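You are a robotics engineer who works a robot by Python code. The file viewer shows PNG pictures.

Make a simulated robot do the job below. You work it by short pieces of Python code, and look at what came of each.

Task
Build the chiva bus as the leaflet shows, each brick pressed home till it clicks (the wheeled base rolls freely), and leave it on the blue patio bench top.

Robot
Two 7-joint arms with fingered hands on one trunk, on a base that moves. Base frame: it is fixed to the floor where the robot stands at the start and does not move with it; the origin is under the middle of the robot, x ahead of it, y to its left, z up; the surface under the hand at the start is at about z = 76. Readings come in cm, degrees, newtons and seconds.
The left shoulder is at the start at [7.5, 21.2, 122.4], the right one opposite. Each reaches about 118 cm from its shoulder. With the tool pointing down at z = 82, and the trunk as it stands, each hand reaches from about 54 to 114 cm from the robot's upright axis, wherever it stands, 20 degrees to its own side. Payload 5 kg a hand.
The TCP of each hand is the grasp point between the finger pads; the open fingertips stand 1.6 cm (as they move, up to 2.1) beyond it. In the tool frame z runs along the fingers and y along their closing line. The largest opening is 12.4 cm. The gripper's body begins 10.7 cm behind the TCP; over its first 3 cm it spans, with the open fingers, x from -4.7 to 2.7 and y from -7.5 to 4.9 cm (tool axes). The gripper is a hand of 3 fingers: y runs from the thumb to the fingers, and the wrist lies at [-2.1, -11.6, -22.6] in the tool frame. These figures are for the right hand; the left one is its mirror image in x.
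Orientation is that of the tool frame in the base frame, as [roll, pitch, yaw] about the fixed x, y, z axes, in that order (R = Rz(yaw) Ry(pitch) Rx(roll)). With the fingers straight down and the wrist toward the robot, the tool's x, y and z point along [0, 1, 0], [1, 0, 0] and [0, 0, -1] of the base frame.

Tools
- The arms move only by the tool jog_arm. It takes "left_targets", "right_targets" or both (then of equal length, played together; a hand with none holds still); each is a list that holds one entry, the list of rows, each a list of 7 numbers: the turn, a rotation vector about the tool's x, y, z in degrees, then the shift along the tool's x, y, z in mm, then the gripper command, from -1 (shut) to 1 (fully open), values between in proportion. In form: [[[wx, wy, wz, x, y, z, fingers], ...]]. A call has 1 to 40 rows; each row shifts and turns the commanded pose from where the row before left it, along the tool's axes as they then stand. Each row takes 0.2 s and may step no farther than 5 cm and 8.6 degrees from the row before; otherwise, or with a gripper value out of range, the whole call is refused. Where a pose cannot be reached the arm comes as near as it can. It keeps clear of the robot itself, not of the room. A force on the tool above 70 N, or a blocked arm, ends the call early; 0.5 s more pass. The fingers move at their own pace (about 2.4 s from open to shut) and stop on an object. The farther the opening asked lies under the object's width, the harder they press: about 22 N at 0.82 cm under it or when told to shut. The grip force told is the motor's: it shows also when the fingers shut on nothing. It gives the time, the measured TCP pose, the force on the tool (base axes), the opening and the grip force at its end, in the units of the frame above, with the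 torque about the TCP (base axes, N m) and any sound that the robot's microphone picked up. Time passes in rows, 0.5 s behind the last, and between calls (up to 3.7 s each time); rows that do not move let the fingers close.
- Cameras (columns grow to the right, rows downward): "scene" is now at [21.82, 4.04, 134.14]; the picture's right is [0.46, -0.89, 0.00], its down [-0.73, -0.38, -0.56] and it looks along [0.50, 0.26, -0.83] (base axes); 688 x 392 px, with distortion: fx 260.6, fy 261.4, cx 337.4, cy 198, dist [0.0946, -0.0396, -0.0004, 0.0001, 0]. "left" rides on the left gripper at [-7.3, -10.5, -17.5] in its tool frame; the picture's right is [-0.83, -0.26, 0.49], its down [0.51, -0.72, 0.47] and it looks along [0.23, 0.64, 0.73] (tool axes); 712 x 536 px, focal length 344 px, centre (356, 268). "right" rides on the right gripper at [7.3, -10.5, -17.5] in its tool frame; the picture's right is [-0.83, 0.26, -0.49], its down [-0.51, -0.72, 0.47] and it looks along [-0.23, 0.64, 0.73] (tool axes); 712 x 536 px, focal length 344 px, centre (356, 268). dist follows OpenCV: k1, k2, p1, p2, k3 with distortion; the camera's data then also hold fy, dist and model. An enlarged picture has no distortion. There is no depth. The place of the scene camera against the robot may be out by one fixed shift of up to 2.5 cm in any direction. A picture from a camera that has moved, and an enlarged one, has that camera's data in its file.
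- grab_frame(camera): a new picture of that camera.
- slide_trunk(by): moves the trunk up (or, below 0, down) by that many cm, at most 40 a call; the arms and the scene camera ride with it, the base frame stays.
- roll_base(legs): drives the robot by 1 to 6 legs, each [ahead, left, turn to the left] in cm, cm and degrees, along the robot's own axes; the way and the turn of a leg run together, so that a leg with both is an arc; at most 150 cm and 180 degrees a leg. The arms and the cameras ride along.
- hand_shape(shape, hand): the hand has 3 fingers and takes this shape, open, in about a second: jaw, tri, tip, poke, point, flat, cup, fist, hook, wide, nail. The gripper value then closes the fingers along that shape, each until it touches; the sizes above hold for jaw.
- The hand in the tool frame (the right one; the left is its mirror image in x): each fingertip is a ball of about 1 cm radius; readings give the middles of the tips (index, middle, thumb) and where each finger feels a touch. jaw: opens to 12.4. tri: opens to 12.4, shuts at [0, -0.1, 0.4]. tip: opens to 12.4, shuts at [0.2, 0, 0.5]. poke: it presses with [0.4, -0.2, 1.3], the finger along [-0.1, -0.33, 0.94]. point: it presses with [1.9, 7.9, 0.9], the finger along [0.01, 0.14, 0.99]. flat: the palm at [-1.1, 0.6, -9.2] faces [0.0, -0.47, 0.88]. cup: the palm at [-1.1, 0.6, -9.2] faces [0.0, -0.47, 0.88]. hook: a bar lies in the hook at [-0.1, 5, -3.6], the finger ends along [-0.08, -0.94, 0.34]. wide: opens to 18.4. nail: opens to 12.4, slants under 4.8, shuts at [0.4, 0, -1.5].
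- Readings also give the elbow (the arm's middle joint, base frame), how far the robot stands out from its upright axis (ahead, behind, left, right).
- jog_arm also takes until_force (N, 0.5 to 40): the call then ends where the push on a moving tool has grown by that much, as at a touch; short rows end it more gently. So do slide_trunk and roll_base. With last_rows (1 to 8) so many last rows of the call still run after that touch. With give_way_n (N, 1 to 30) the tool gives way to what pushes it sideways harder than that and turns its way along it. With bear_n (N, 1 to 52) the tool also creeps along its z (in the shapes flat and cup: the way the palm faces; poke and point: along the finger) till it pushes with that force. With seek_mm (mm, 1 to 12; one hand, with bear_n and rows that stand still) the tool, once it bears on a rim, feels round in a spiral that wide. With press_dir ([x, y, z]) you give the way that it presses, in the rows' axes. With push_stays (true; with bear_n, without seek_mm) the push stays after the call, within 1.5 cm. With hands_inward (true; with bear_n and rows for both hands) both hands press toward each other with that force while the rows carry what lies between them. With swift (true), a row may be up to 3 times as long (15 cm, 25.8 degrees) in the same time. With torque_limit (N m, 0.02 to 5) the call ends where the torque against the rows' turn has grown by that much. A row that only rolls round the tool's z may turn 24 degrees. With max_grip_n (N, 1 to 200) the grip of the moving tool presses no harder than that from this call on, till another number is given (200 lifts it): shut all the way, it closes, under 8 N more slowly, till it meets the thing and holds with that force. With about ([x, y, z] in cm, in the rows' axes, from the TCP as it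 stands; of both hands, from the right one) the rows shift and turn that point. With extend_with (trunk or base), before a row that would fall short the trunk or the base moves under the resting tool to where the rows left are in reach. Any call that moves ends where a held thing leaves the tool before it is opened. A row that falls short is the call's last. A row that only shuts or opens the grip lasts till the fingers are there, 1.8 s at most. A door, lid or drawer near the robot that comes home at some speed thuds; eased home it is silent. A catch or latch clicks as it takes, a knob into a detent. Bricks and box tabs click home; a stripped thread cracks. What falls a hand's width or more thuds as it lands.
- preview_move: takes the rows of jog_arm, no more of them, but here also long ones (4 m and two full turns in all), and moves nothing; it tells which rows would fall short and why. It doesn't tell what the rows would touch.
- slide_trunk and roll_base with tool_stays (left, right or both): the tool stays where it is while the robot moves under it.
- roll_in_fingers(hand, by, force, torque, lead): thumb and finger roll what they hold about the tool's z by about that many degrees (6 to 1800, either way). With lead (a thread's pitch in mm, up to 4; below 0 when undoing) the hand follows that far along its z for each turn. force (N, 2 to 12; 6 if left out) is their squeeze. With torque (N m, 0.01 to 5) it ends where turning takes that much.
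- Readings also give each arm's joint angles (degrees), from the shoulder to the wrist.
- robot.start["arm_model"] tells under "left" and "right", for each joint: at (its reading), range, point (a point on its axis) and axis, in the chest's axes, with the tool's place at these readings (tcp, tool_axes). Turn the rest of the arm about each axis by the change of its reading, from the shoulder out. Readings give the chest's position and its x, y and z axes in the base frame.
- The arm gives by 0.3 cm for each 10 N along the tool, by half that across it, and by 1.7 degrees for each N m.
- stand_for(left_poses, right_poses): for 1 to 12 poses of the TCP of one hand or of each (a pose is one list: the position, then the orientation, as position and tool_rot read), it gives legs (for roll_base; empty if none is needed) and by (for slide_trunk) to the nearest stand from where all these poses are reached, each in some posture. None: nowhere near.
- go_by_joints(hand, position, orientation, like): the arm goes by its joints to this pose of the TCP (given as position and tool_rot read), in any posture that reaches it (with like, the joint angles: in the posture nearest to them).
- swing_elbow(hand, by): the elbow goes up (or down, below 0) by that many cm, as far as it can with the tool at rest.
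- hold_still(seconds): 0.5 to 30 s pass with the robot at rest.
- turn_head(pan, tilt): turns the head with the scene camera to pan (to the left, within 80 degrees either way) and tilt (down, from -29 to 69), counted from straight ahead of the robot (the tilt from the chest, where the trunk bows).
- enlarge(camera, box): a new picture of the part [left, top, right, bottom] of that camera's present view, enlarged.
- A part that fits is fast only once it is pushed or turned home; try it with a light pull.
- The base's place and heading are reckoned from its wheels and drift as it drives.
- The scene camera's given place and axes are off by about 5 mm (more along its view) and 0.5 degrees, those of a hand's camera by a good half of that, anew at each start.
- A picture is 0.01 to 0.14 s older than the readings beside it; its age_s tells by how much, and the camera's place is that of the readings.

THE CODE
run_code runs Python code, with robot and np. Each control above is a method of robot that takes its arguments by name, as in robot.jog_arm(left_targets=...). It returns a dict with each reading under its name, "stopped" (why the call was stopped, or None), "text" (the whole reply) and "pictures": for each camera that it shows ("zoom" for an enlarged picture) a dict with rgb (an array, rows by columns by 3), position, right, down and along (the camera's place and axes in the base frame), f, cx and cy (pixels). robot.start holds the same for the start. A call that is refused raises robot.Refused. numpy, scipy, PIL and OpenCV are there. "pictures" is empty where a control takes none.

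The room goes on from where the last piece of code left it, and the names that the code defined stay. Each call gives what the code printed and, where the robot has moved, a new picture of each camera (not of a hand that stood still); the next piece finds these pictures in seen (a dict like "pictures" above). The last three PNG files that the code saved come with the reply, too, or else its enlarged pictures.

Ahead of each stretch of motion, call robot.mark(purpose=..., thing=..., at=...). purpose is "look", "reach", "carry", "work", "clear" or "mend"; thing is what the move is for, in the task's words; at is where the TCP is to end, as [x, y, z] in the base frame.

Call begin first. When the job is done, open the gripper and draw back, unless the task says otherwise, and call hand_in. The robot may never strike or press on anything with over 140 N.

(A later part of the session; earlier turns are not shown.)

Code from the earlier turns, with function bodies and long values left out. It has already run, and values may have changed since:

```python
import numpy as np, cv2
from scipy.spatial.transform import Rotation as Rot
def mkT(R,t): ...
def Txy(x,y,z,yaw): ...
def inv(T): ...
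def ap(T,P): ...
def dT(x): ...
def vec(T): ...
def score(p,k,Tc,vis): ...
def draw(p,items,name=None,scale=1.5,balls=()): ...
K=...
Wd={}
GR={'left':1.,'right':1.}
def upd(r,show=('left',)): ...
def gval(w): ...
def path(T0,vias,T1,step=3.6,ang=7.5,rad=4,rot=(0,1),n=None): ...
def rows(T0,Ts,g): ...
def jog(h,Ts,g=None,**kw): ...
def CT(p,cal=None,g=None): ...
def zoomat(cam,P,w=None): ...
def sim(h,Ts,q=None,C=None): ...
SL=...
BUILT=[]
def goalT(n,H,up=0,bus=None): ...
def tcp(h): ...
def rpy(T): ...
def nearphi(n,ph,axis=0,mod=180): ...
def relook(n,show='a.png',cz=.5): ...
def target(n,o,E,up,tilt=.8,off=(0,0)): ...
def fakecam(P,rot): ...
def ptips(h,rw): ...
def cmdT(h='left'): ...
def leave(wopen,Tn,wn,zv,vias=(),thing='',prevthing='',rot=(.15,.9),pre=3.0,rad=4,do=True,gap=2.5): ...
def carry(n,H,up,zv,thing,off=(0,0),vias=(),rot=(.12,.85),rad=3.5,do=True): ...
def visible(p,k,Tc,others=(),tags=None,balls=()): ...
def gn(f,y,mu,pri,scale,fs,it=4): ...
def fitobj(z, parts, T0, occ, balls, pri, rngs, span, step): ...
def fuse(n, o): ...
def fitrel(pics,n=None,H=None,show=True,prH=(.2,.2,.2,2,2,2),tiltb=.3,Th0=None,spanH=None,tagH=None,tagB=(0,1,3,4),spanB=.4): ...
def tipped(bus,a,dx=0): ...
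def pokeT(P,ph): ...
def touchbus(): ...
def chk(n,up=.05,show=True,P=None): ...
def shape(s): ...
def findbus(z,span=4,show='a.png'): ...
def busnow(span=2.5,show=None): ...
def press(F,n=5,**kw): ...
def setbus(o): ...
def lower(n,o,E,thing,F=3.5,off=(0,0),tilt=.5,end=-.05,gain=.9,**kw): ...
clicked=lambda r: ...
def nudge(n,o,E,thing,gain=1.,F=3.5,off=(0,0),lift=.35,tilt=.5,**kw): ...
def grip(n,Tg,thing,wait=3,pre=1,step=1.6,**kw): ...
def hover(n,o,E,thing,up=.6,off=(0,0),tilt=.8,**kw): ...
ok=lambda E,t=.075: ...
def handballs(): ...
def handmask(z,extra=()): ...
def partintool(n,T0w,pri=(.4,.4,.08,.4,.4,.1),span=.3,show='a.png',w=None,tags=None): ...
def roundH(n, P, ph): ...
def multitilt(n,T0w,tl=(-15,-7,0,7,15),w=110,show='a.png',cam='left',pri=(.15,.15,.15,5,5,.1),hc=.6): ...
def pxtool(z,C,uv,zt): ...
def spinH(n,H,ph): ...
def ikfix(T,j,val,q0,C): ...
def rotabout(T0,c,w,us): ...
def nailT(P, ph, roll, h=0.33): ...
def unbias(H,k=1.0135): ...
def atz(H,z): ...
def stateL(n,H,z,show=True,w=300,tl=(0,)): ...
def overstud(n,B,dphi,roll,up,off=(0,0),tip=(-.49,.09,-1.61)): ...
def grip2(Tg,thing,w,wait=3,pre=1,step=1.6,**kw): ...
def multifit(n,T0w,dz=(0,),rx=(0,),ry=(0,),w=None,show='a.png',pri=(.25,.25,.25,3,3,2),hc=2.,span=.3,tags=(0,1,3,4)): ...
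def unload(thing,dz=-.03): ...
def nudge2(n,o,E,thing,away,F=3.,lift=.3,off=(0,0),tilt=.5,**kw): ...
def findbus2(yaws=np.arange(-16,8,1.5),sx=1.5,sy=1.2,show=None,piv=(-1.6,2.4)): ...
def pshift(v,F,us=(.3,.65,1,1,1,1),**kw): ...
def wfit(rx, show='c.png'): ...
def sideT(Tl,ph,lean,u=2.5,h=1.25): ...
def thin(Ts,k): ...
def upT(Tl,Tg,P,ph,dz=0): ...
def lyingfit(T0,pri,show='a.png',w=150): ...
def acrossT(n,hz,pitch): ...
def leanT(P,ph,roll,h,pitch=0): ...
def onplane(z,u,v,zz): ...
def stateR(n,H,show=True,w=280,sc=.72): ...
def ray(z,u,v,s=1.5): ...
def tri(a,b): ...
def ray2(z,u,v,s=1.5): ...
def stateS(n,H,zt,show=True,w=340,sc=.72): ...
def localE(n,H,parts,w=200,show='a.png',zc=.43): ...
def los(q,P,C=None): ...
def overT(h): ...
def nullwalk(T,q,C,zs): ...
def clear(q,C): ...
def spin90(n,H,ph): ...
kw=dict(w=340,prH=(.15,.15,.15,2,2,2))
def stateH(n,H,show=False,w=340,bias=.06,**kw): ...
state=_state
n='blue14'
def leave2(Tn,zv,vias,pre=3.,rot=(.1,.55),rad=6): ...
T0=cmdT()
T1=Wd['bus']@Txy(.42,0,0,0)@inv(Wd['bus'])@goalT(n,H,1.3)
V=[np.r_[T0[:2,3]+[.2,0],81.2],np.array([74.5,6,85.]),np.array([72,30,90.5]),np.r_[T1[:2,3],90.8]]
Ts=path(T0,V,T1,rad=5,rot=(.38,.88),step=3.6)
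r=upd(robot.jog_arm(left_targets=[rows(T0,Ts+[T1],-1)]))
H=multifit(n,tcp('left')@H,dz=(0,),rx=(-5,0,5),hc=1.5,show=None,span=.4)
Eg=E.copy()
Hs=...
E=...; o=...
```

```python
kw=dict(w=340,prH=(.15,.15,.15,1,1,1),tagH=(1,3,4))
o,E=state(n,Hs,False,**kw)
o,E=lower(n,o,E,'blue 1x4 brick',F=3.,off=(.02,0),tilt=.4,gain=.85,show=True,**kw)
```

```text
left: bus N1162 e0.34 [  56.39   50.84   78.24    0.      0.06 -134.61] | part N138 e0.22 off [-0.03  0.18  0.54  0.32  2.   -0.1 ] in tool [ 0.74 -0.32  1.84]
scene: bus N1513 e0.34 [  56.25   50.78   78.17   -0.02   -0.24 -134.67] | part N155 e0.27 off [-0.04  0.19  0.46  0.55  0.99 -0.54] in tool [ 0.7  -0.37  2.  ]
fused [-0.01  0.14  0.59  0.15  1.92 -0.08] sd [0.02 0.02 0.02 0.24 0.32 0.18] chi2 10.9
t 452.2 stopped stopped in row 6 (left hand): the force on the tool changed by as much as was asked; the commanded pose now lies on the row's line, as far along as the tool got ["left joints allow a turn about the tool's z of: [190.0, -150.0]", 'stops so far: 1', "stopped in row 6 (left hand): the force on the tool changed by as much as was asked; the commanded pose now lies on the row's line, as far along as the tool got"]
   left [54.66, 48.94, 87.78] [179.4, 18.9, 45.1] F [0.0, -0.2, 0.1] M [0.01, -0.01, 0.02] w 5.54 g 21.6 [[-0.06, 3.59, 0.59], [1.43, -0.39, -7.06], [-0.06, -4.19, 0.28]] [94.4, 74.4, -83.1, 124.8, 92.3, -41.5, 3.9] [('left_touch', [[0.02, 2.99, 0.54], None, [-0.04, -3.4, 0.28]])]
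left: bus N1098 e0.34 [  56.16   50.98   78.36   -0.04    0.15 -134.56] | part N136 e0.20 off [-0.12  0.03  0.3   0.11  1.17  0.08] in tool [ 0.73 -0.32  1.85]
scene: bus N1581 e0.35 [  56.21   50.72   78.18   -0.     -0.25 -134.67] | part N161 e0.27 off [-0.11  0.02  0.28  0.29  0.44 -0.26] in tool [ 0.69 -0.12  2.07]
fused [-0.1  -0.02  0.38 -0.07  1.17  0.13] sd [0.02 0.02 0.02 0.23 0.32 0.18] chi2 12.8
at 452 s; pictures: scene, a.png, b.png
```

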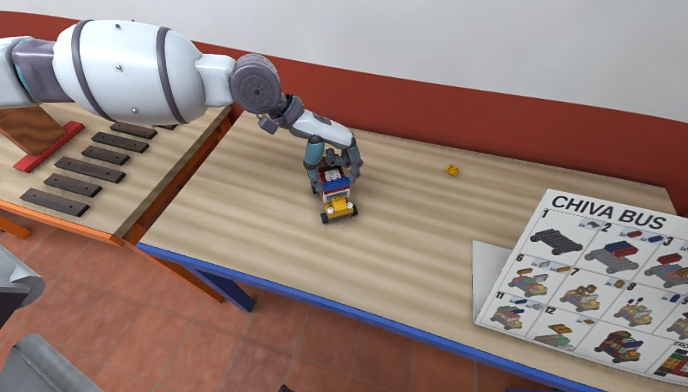

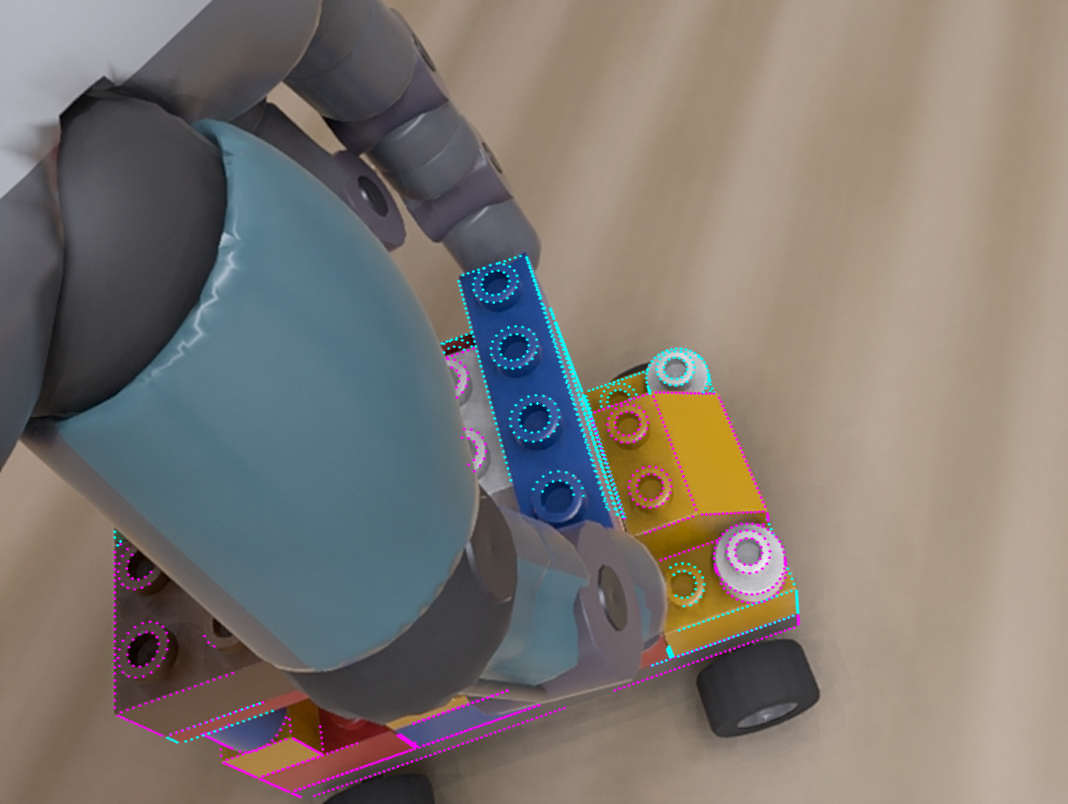

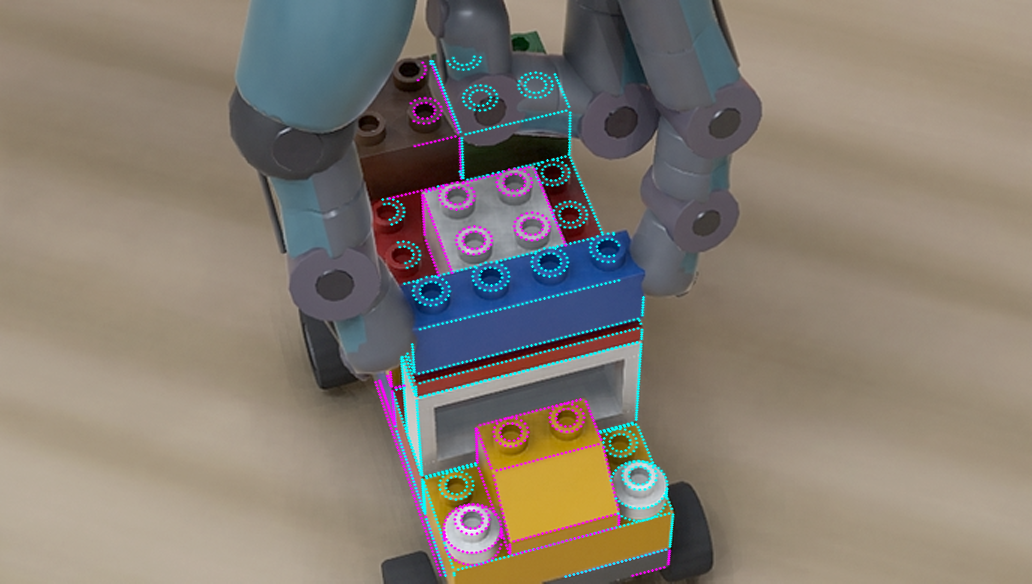

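```python
setbus(o)
robot.mark(purpose='work',thing='blue 1x4 brick',at=[float(a) for a in tcp('left')[:3,3]-[0,0,.35]])
r=press(15,5);print(clicked(r),r.get('left_mean force'))
o,E=state(n,o[0]['H'],True,**kw)
```

```text
t 453.8 stopped None ["left joints allow a turn about the tool's z of: [190.0, -150.0]", 'heard: click', 'stops so far: 1']
   left [54.72, 48.86, 87.31] [179.0, 18.8, 44.8] F [0.3, 0.6, 12.6] M [0.09, 0.08, -0.04] w 5.58 g 21.8 [[-0.09, 3.53, 0.59], [1.27, -0.33, -7.15], [-0.06, -4.19, 0.28]] [93.8, 74.1, -83.1, 124.4, 92.0, -41.1, 3.6] [('left_touch', [[0.04, 2.92, 0.42], None, [-0.09, -3.39, 0.35]])]
True [-0.08, 0.23, 9.25]
left: bus N1074 e0.33 [  56.29   50.9    78.29   -0.09    0.14 -134.66] | part N140 e0.18 off [-0.07  0.1  -0.15  0.63  1.24  0.13] in tool [ 0.69 -0.29  1.84]
scene: bus N1553 e0.31 [  56.22   50.72   78.16    0.02   -0.19 -134.67] | part N156 e0.25 off [-0.12  0.03 -0.11  0.35  1.59 -0.23] in tool [ 0.63 -0.3   1.93]
fused [-0.05 -0.01  0.02 -0.01  1.41  0.14] sd [0.02 0.02 0.02 0.23 0.32 0.18] chi2 6.9
at 454 s; pictures: scene, left, a.png, b.png
```

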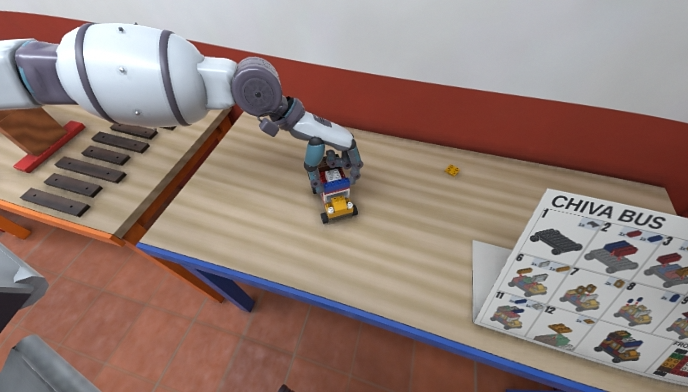

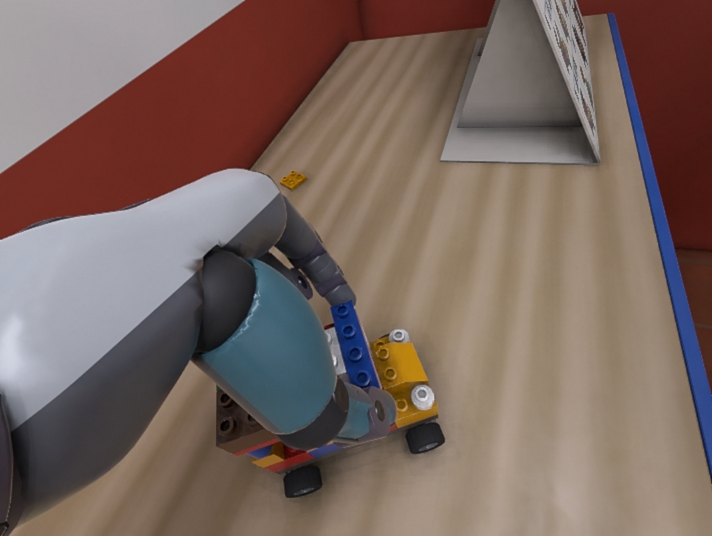

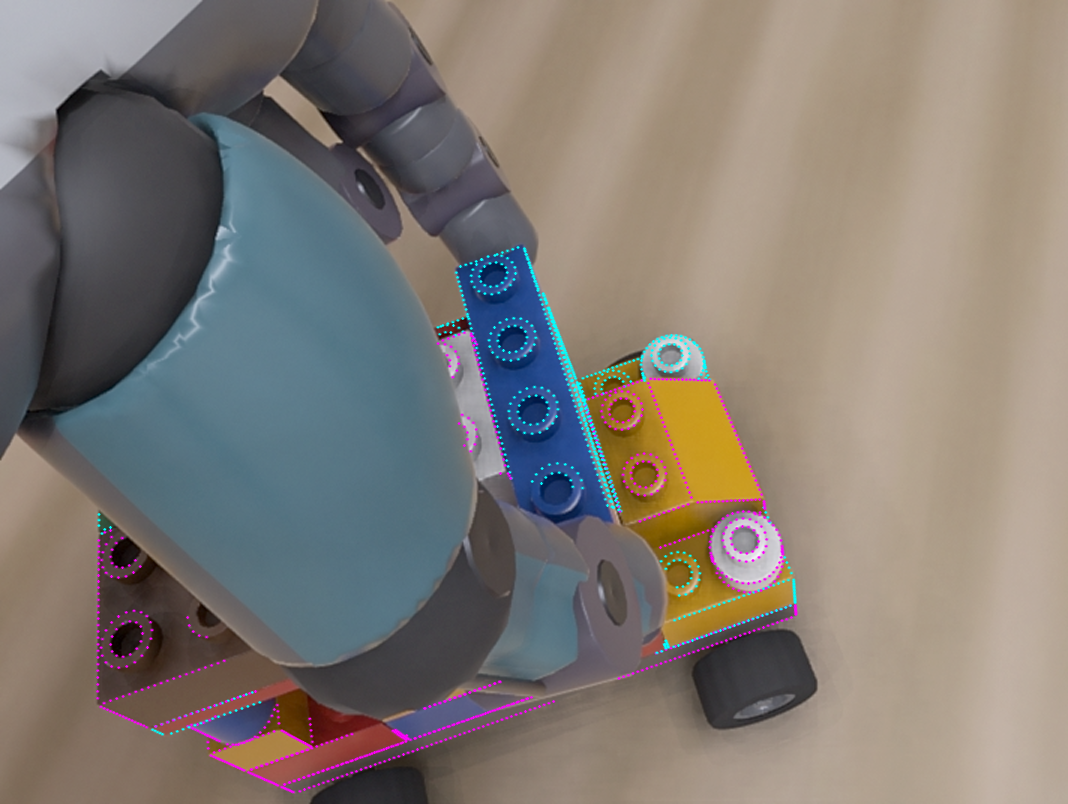

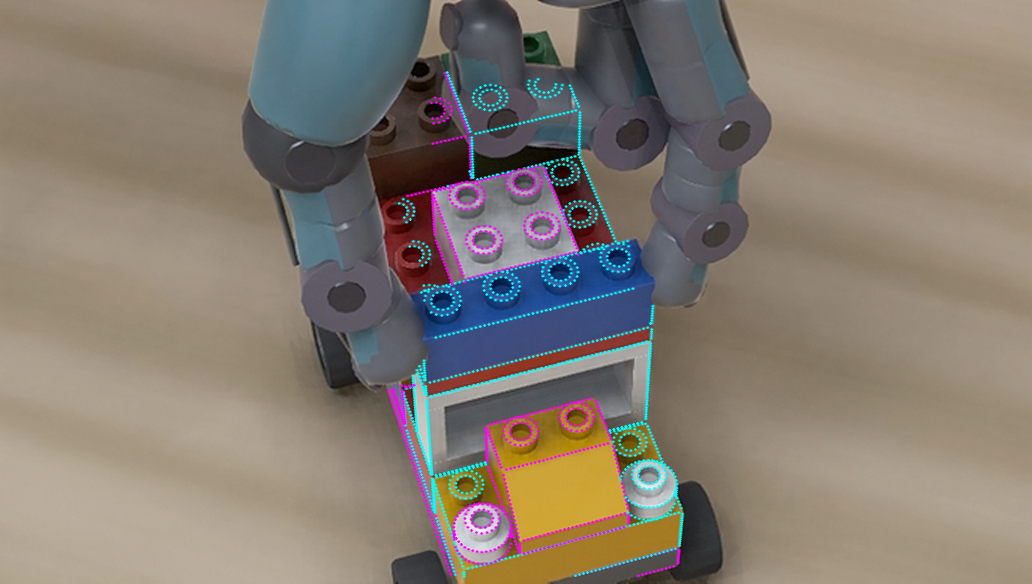

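```python
BUILT.append(n);setbus(o)
n='yplate';ph=nearphi(n,-14,0,90);print(ph)
Tg=nailT(Wd[n][:3,3],ph,0,.7)
r=leave(7.0,Tg,9.0,91.,thing='yellow 2x2 plate',prevthing='blue 1x4 brick',pre=4.2,rad=6,gap=2.5)
r=shape('nail')
dz=relook(n);print(dz,rpy(Wd[n]))
```

```text
-14.433527698980093
  cmd-meas [-0.21 -0.01 -0.71] [-0.05 -0.21 -0.  ] 6
left leaf (10.3, 'cam', 12) wall (6.1, 'hand', 12) err 0.0 q [ 95.  26. -86.  89.  38. -61.  59.] elbow [ 48.85  68.16 105.24]
  release [0.3, -0.1, -0.6] 7.0 []
t 459.0 stopped None ["left joints allow a turn about the tool's z of: [190.0, -140.0]", 'stops so far: 1']
   left [82.38, 25.69, 80.48] [-179.9, -0.2, 75.4] F [0.3, -0.9, 1.6] M [-0.01, -0.01, -0.02] w 8.77 g 0.0 [[0.04, 5.42, 0.5], [1.32, -0.43, -5.72], [-0.01, -5.56, 0.4]] [100.2, 26.9, -88.7, 91.3, 41.9, -62.0, 60.2] []
  elbow [50.16, 68.81, 109.14] err [ 0.11 -0.04  0.05]
t 459.9 stopped None ['stops so far: 1']
   left [82.38, 25.73, 80.5] [-179.9, -0.2, 75.4] F [1.1, 0.4, 0.6] M [-0.02, -0.03, -0.02] w 11.04 g 0.0 [[0.06, 6.96, 0.25], [1.32, -0.43, -5.72], [-0.03, -7.28, 0.19]] [100.2, 26.9, -88.7, 91.3, 41.9, -62.0, 60.2] []
yplate 304 0.41 moved [ 0.06  0.12 -0.02] -0.03
-0.016805140637060845 [ 82.18  25.49  75.89   0.     0.   -14.46]
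at 460 s; pictures: scene, left, a.png
```

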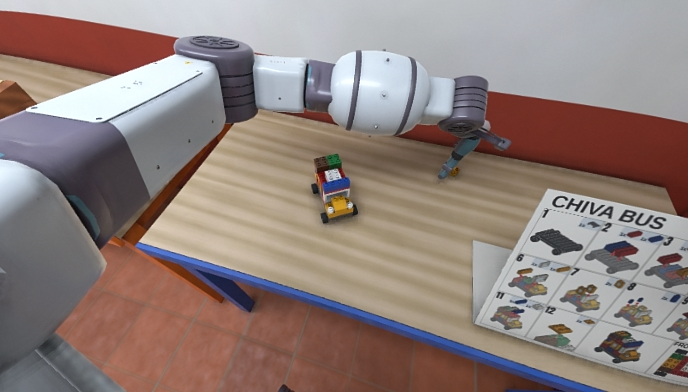

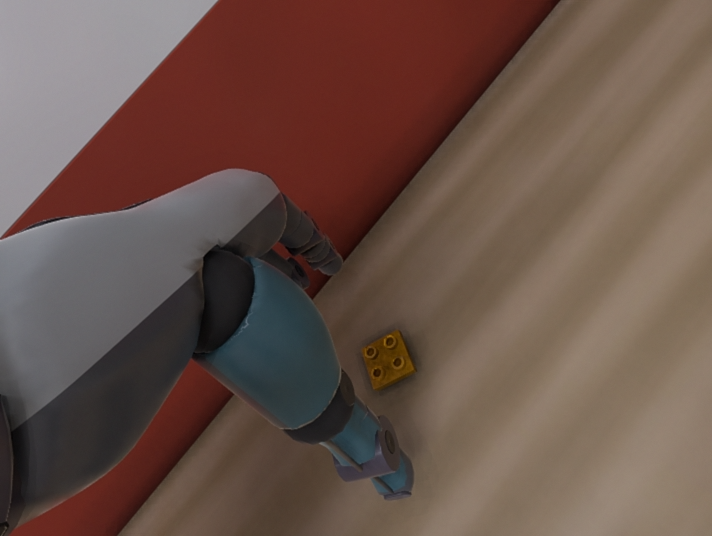

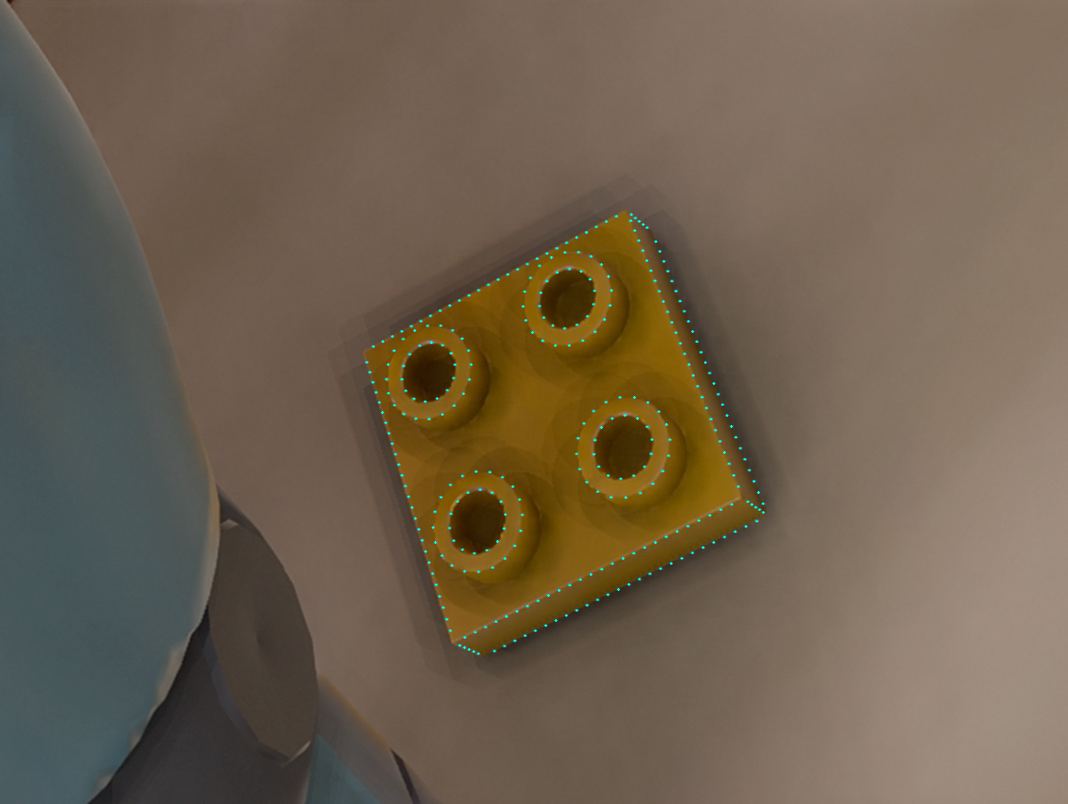

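```python
ph=nearphi(n,-14,0,90)
Tg=nailT(Wd[n][:3,3],ph,0,.7);Ta=nailT(Wd[n][:3,3],ph,0,3.4);Tb=nailT(Wd[n][:3,3],ph,0,1.7)
robot.mark(purpose='reach',thing='yellow 2x2 plate',at=[float(a) for a in Tg[:3,3]])
Tm=tcp('left')
r=jog('left',path(Tm,[],Ta,n=6)+path(Ta,[],Tb,n=4)+[Tb],gval(2.35),max_grip_n=8)
dz=relook(n);print(dz,rpy(Wd[n]),(inv(tcp('left'))@Wd[n])[:3,3])
```

```text
t 462.7 stopped None ["left joints allow a turn about the tool's z of: [150.0, -150.0]", 'stops so far: 1']
   left [82.37, 25.93, 77.3] [-180.0, 0.4, 75.4] F [0.0, 0.0, -0.1] M [0.0, 0.02, -0.02] w 2.35 g 0.0 [[-0.57, 2.05, -1.43], [1.32, -0.43, -5.72], [-0.36, -2.23, -1.59]] [97.6, 26.6, -88.7, 89.5, 40.0, -59.6, 60.3] []
yplate 224 0.39 moved [-0.04  0.04 -0.15] -0.04
-0.14652792765801337 [ 82.09  25.52  75.89   0.     0.   -14.5 ] [-0.53 -0.2   1.33]
at 463 s; pictures: scene, left, a.png
```

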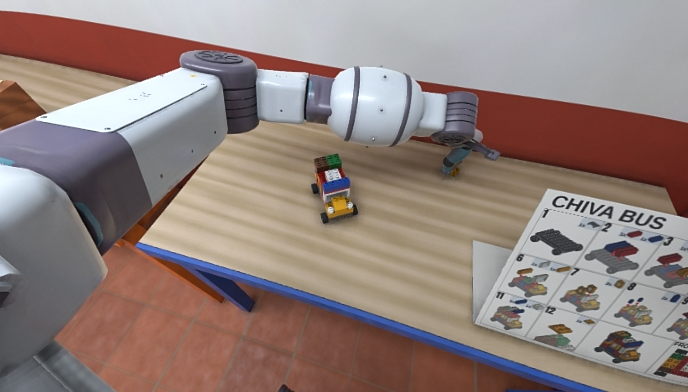

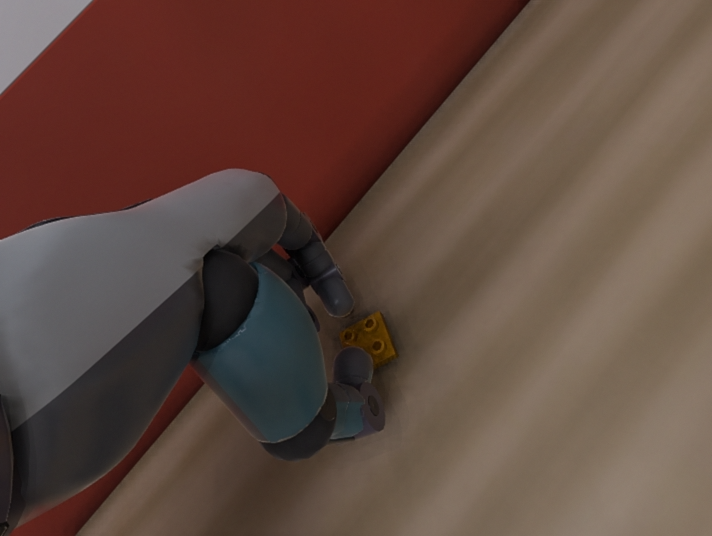

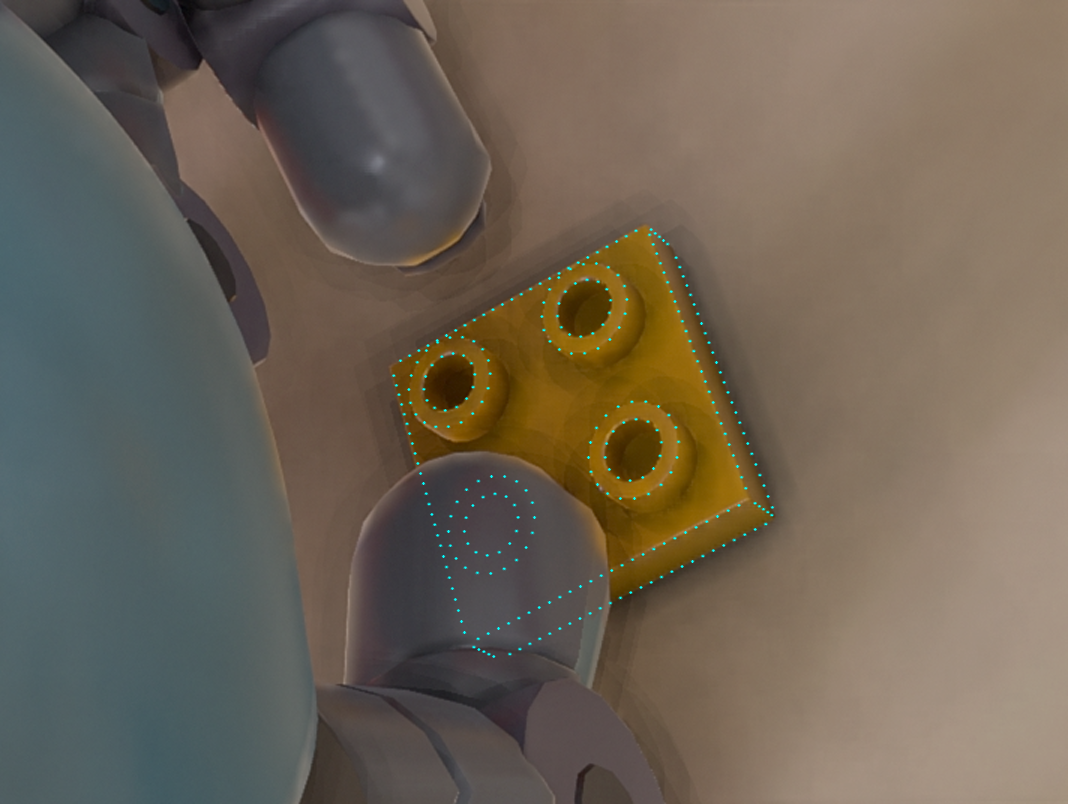

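```python
Tm=tcp('left');T1=Tm@Txy(0,-.08,.6,0);T2=Tm@Txy(0,-.08,1.7,0)
r=jog('left',path(Tm,[],T1,n=2)+path(T1,[],T2,n=6),until_force=2.5)
H=multifit(n,Wd[n],dz=(0,),hc=.4,w=150);print(H[:3,3],rpy(tcp('left')@H),Tm[2,3]-tcp('left')[2,3])
```

```text
t 464.6 stopped stopped in row 7 (left hand): the force on the tool changed by as much as was asked; the commanded pose now lies on the row's line, as far along as the tool got ["left joints allow a turn about the tool's z of: [150.0, -160.0]", 'stops so far: 1', "stopped in row 7 (left hand): the force on the tool changed by as much as was asked; the commanded pose now lies on the row's line, as far along as the tool got"]
   left [82.3, 25.79, 76.02] [-179.9, 0.4, 75.4] F [-0.5, 1.4, 0.0] M [0.01, -0.01, -0.02] w 2.46 g 0.0 [[-0.47, 2.19, -1.53], [1.32, -0.43, -5.72], [-0.25, -2.19, -1.72]] [97.2, 26.4, -89.6, 89.0, 39.4, -58.7, 61.0] [('left_touch', [None, None, [0.17, -1.38, -0.61]])]
0.35 0 0 0 185 0.34 [ 81.91  25.39  75.96   0.09  -0.48 -14.23] [-0.48 -0.13  0.2 ]
[-0.48 -0.13  0.2 ] [ 81.91  25.39  75.96   0.09  -0.48 -14.23] 1.0620801534306707
at 465 s; pictures: scene, left, a.png
```

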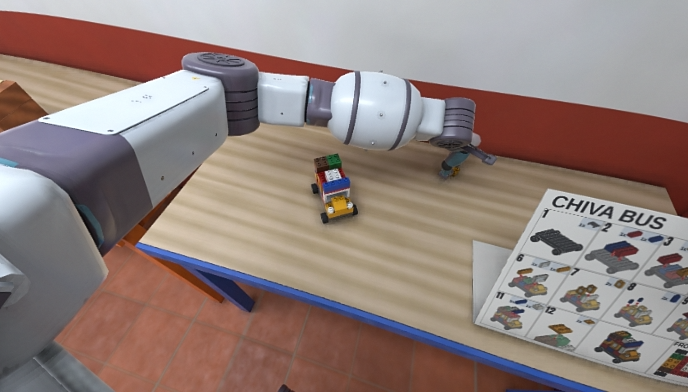

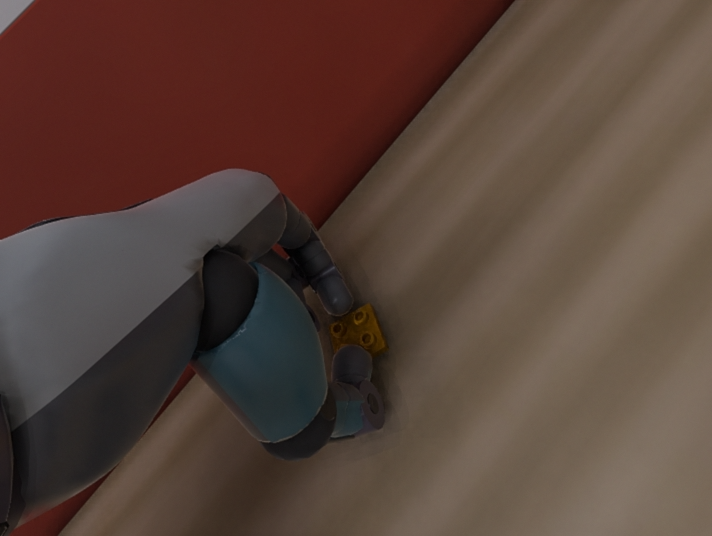

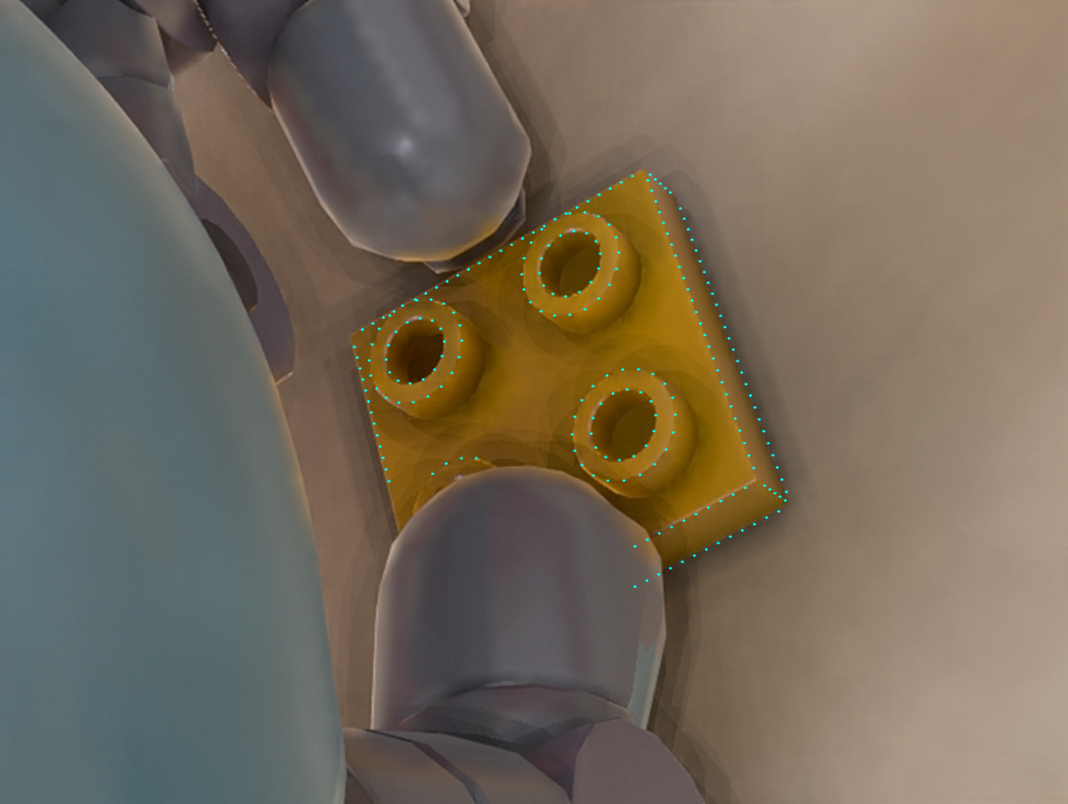

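```python
rw=[[0,0,0,0,0,-1.4,GR['left']],[0,0,0,0,0,0,GR['left']],[0,0,0,0,0,0,-1],[0,0,0,0,0,0,-1],[0,0,0,0,0,0,-1]];GR['left']=-1.
r=upd(robot.jog_arm(left_targets=[rw],max_grip_n=8))
H=multifit(n,tcp('left')@H,dz=(0,-.15),rx=(-5,0,5),hc=.4,w=150);print(H[:3,3],rpy(tcp('left')@H))
```

```text
t 466.7 stopped None ["left joints allow a turn about the tool's z of: [150.0, -160.0]", 'stops so far: 1']
   left [82.27, 25.94, 76.11] [-180.0, 0.4, 75.4] F [-1.0, 0.2, 0.3] M [0.02, 0.02, -0.05] w 1.92 g 3.2 [[-0.56, 1.83, -1.46], [1.28, -0.43, -6.79], [-0.29, -2.08, -1.68]] [97.3, 26.5, -89.6, 88.9, 39.4, -58.7, 60.8] [('left_touch', [[-0.11, 1.21, -0.58], None, [-0.03, -1.31, -0.6]])]
0.29 0 5 0 151 0.51 [ 82.26  25.64  75.78   5.4   -1.48 -15.42] [-0.33 -0.04  0.57]
0.29 -0.15 5 0 145 0.6 [ 82.26  25.63  75.79   5.14  -1.32 -15.56] [-0.34 -0.05  0.57]
0.28 0 0 0 147 0.59 [ 82.08  25.56  75.99   2.93  -0.17 -15.82] [-0.45 -0.2   0.36]
[-0.33 -0.04  0.57] [ 82.26  25.64  75.78   5.4   -1.48 -15.42]
at 467 s; pictures: scene, left, a.png
```

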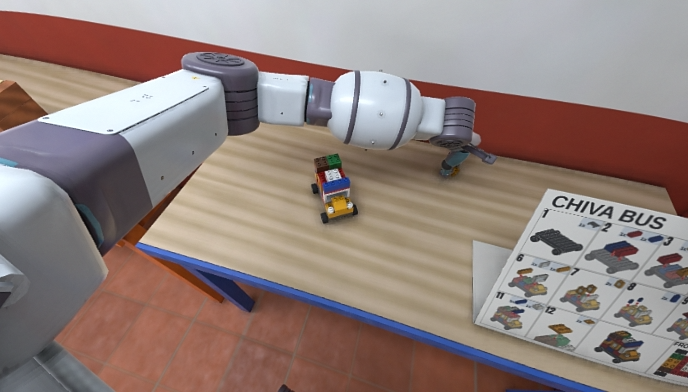

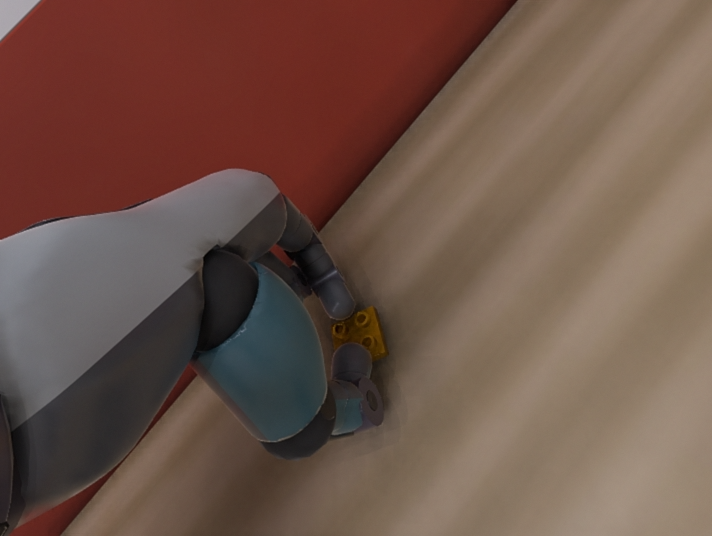

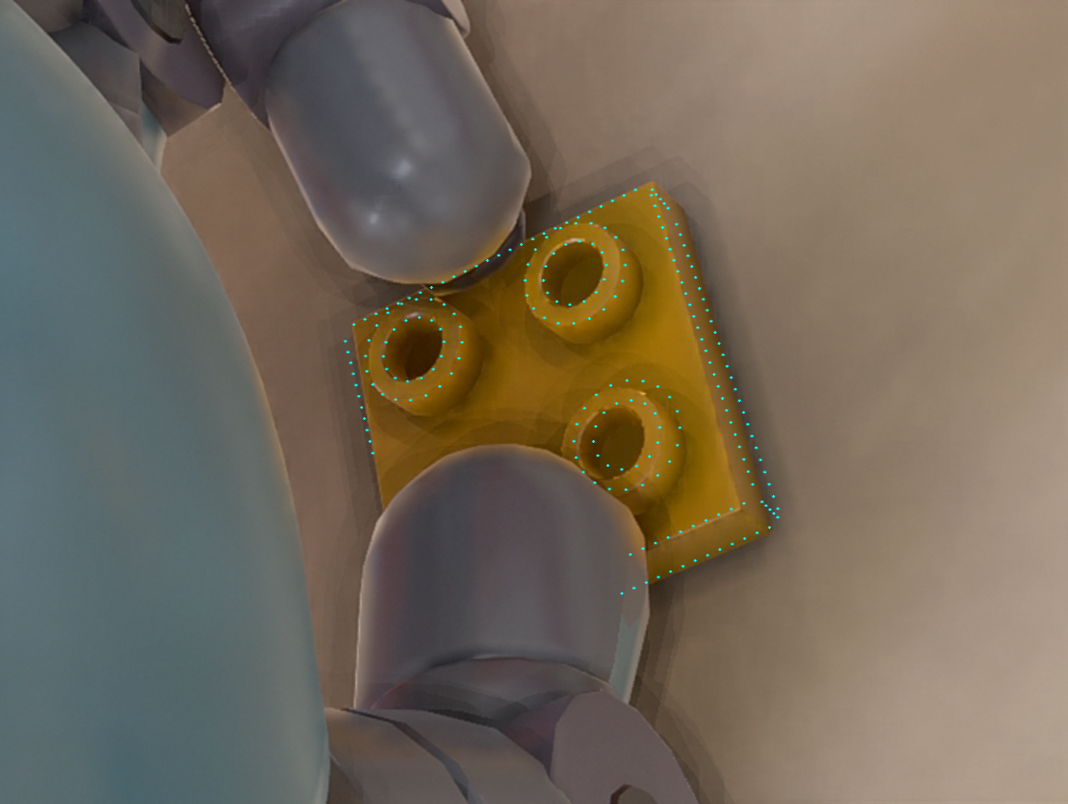

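```python
r=upd(robot.hold_still(seconds=.5))
def yawfit(n,T0w,yaws,show='a.png',w=150,pri=(.2,.2,.1,2,2,3),rxs=(0,),rys=(0,)):
    zz=zoomat('left',T0w[:3,3]+[0,0,.6],w);handmask(zz);Ci=inv(CT(zz));Tt=Ci@tcp('left');Bf,Bt=handballs();bl=[(ap(Tt,c),r*.9) for c,r in Bt];res=[]
    for y in yaws:
      for a in rxs:
        for b in rys:
          m=fitobj(zz,[(K[n],np.eye(4),(0,1,3,4))],Ci@T0w@Txy(0,0,.8,y)@dT(np.array([0,0,0,a,b,0.]))@Txy(0,0,-.8,0),[],bl,pri,(8,5,3,2),.25,.05)
          res.append((score(zz,K[n],m['Tc'],visible(zz,K[n],m['Tc'],[],(0,1,3,4),bl)),y,a,b,m))
    res.sort(key=lambda t:-t[0])
    for s,y,a,b,m in res[:3]:print(round(s,2),y,a,b,m['N'],round(m['e'],2),rpy(CT(zz)@m['Tc']),(inv(Tt)@m['Tc'])[:3,3])
    if show:draw(zz,[(K[n],res[0][-1]['Tc'])],show,balls=bl)
    return inv(Tt)@res[0][-1]['Tc']
T0w=Txy(*(tcp('left')@np.array([-.45,-.1,.33,1]))[:3],-14.3)
H=yawfit(n,T0w,(-12,-8,-4,0),rxs=(-5,0,5))
```

```text
t 467.2 stopped None ['stops so far: 1']
   left [82.27, 25.94, 76.11] [-180.0, 0.4, 75.4] F [0.7, 0.5, 0.6] M [0.01, 0.01, 0.06] w 1.92 g 3.7 [[-0.56, 1.83, -1.46], [1.28, -0.39, -6.73], [-0.29, -2.08, -1.68]] [97.3, 26.5, -89.6, 88.9, 39.4, -58.7, 60.8] [('left_touch', [[-0.05, 1.24, -0.6], None, [0.04, -1.27, -0.56]])]
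0.35 -4 5 0 178 0.35 [ 82.08  25.56  76.02   0.3   -0.34 -18.89] [-0.45 -0.2   0.34]
0.35 -4 0 0 178 0.35 [ 82.08  25.56  76.02   0.26  -0.35 -18.91] [-0.46 -0.2   0.34]
0.34 -8 0 0 176 0.37 [ 82.1   25.56  76.     0.4   -0.48 -19.04] [-0.45 -0.19  0.35]
at 467 s; pictures: scene, a.png
```

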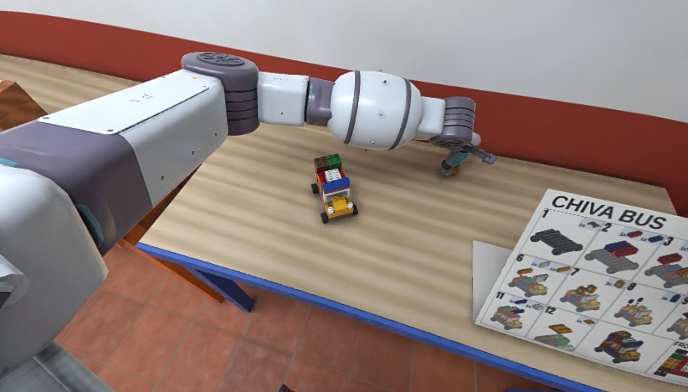

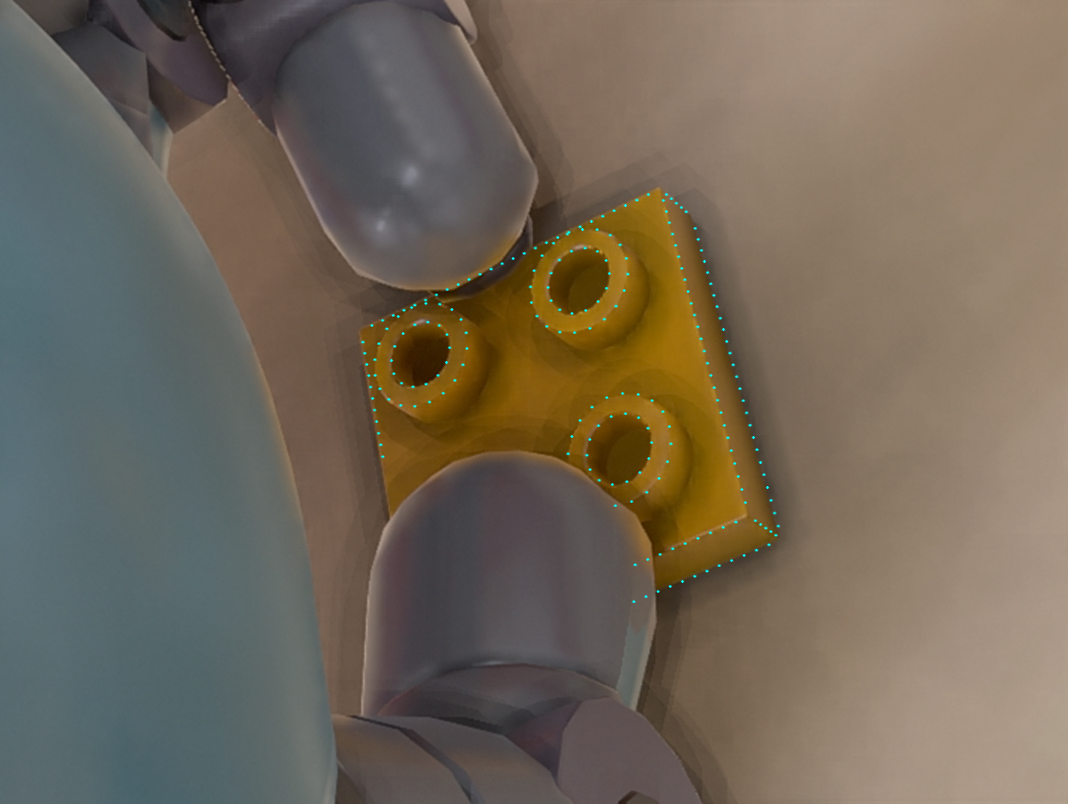

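```python
robot.mark(purpose='carry',thing='yellow 2x2 plate',at=[float(a) for a in goalT(n,spin90(n,H,-44))[:3,3]])
r=upd(robot.jog_arm(left_targets=[[[0,0,0,0,0,0,-1],[0,0,0,0,0,0,-1],[0,0,0,0,0,-7,-1],[0,0,0,0,0,-8,-1]]],max_grip_n=9))
H0=H.copy();H=yawfit(n,tcp('left')@H,(-4,0,4),rxs=(-8,0,8),rys=(-8,0,8));print(vec(inv(H0)@H))
```

```text
t 468.3 stopped None ["left joints allow a turn about the tool's z of: [150.0, -140.0]", 'stops so far: 1']
   left [82.28, 25.98, 77.62] [-180.0, 0.4, 75.5] F [-0.6, -0.1, -0.5] M [-0.01, 0.02, -0.03] w 1.92 g 4.2 [[-0.56, 1.83, -1.46], [1.28, -0.39, -6.73], [-0.29, -2.08, -1.68]] [98.0, 26.8, -88.9, 89.9, 40.2, -59.8, 60.5] [('left_touch', [[0.11, 1.27, -0.74], None, [-0.01, -1.3, -0.48]])]
0.35 0 0 0 177 0.32 [ 82.05  25.49  77.31   0.87  -0.32 -18.71] [-0.45 -0.2   0.33]
0.35 4 0 0 177 0.36 [ 82.05  25.49  77.3    0.88  -0.24 -18.6 ] [-0.45 -0.2   0.33]
0.33 -4 0 0 168 0.45 [ 82.12  25.51  77.24   1.46  -0.86 -19.42] [-0.41 -0.14  0.4 ]
[-0.    0.    0.01  0.58  0.07  0.09]
at 468 s; pictures: scene, left, a.png
```

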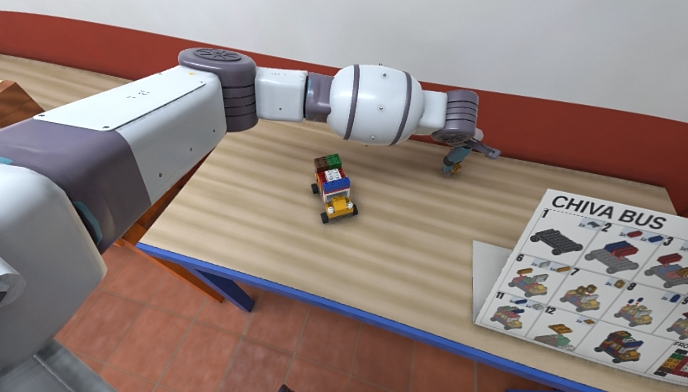

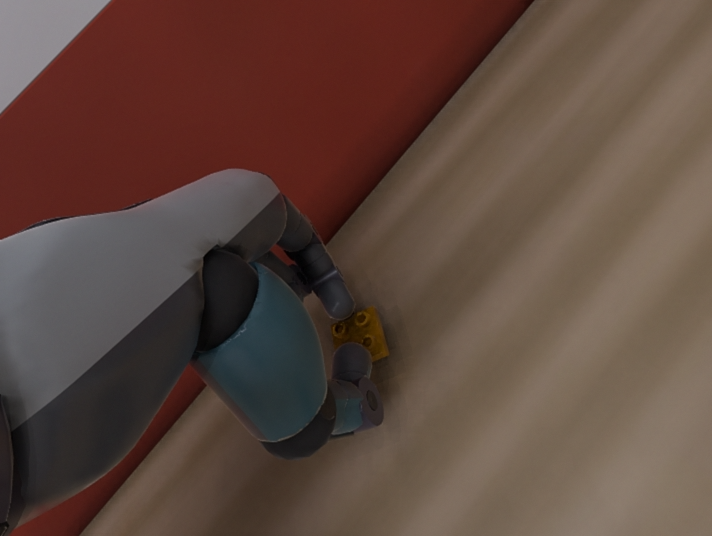

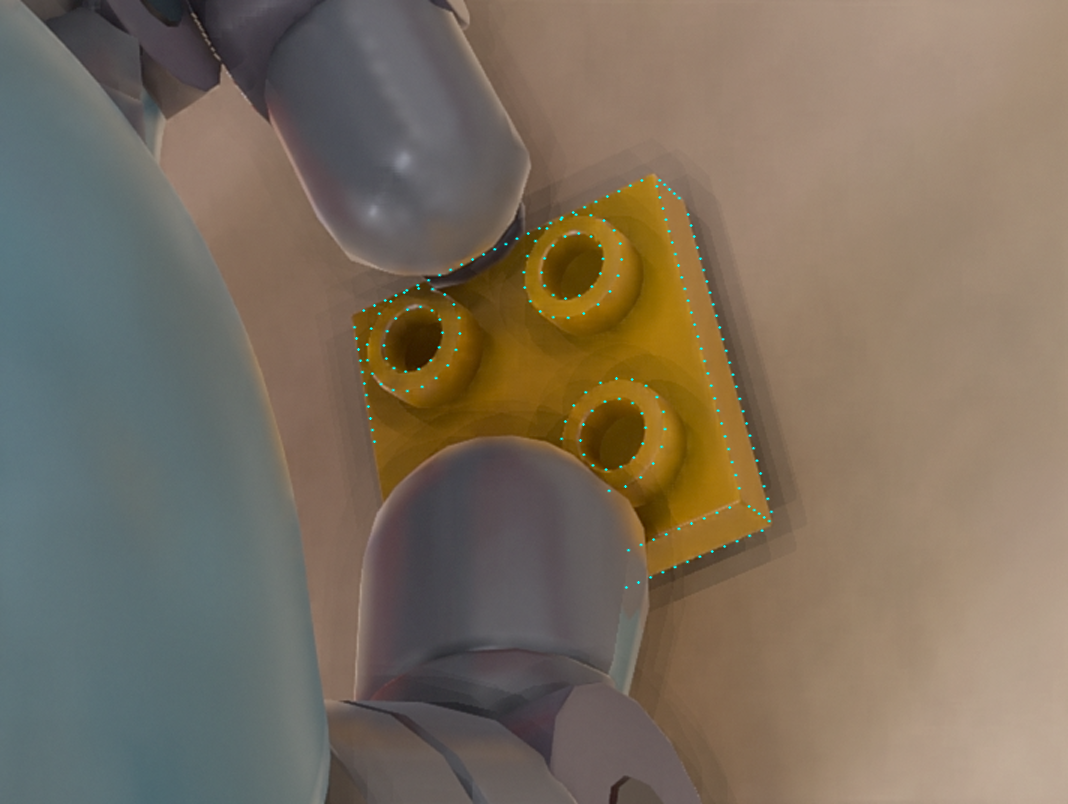

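```python
busnow(span=1.5)
H=spin90(n,H,-42)
r=carry(n,H,1.15,90.3,'yellow 2x2 plate',rot=(.15,.88),rad=5)
kw=dict(w=300,prH=(.15,.15,.15,2,2,2))
H=yawfit(n,tcp('left')@H,(0,),rxs=(-6,0,6),rys=(-6,0,6),show=None)
o,E=state(n,H,True,**kw)
```

```text
[array([395.17,   0.1 ,   0.1 ,   0.  ]), array([392.49,   0.  ,   0.1 ,   0.  ])] [array([271.95,  -1.5 ,   0.1 ,   0.  ])]
scene: bus N2517 e0.27 [  56.26   50.75   78.2    -0.04   -0.14 -134.39]
bus [  56.27   50.76   78.13    0.      0.   -134.39]
  cmd-meas [-0.05  0.06 -0.02] [0.02 0.04 0.06] 6
left leaf (10.4, 'cam', 2) wall (6.1, 'hand', 0) err 0.0 q [ 97.  75. -82. 126.  71. -47.  15.] elbow [ 22.72  95.57 117.32]
phi -40.02249701826524 17
t 470.0 stopped stopped in row 7 (left hand): the held thing left the tool; the commanded pose is now the measured one ["left joints allow a turn about the tool's z of: [200.0, -130.0]", 'heard: thud', 'stops so far: 1', 'stopped in row 7 (left hand): the held thing left the tool; the commanded pose is now the measured one']
   left [80.02, 28.89, 90.14] [-179.7, 0.4, 70.0] F [0.1, 0.2, -0.9] M [0.01, 0.05, 0.0] w 0.93 g 8.1 [[-0.57, 1.04, -1.75], [1.31, -0.35, -7.16], [-0.29, -1.41, -1.78]] [105.5, 34.0, -84.9, 100.7, 51.0, -64.9, 52.5] []
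  elbow [48.55, 74.21, 113.81] err [ 19.98 -25.74   1.41]
0.15 0 0 -6 30 0.46 [  79.59   28.34   89.83    0.75   -6.63 -114.38] [-0.46 -0.33  0.46]
0.15 0 6 -6 30 0.45 [  79.63   28.26   89.84   10.08   -7.28 -116.33] [-0.53 -0.26  0.45]
0.15 0 0 6 31 0.32 [  79.89   28.45   89.91    0.64   12.14 -112.06] [-0.26 -0.08  0.39]
left: bus N0 e9.00 [  56.27   50.76   78.13    0.      0.   -134.39] | part N0 e9.00 off [ 4.51 32.34  2.42  1.9  -6.43 20.03] in tool [-0.46 -0.33  0.46]
scene: bus N1570 e0.23 [  56.27   50.81   78.16   -0.06   -0.05 -134.39] | part N0 e9.00 off [ 4.55 32.37  2.43  1.97 -6.39 20.02] in tool [-0.46 -0.33  0.46]
fused [ 4.55 32.37  2.43  1.95 -6.41 20.02] sd [0.39 0.36 0.34 4.03 4.03 4.01] chi2 0.0
at 470 s; pictures: scene, left, a.png, b.png
```

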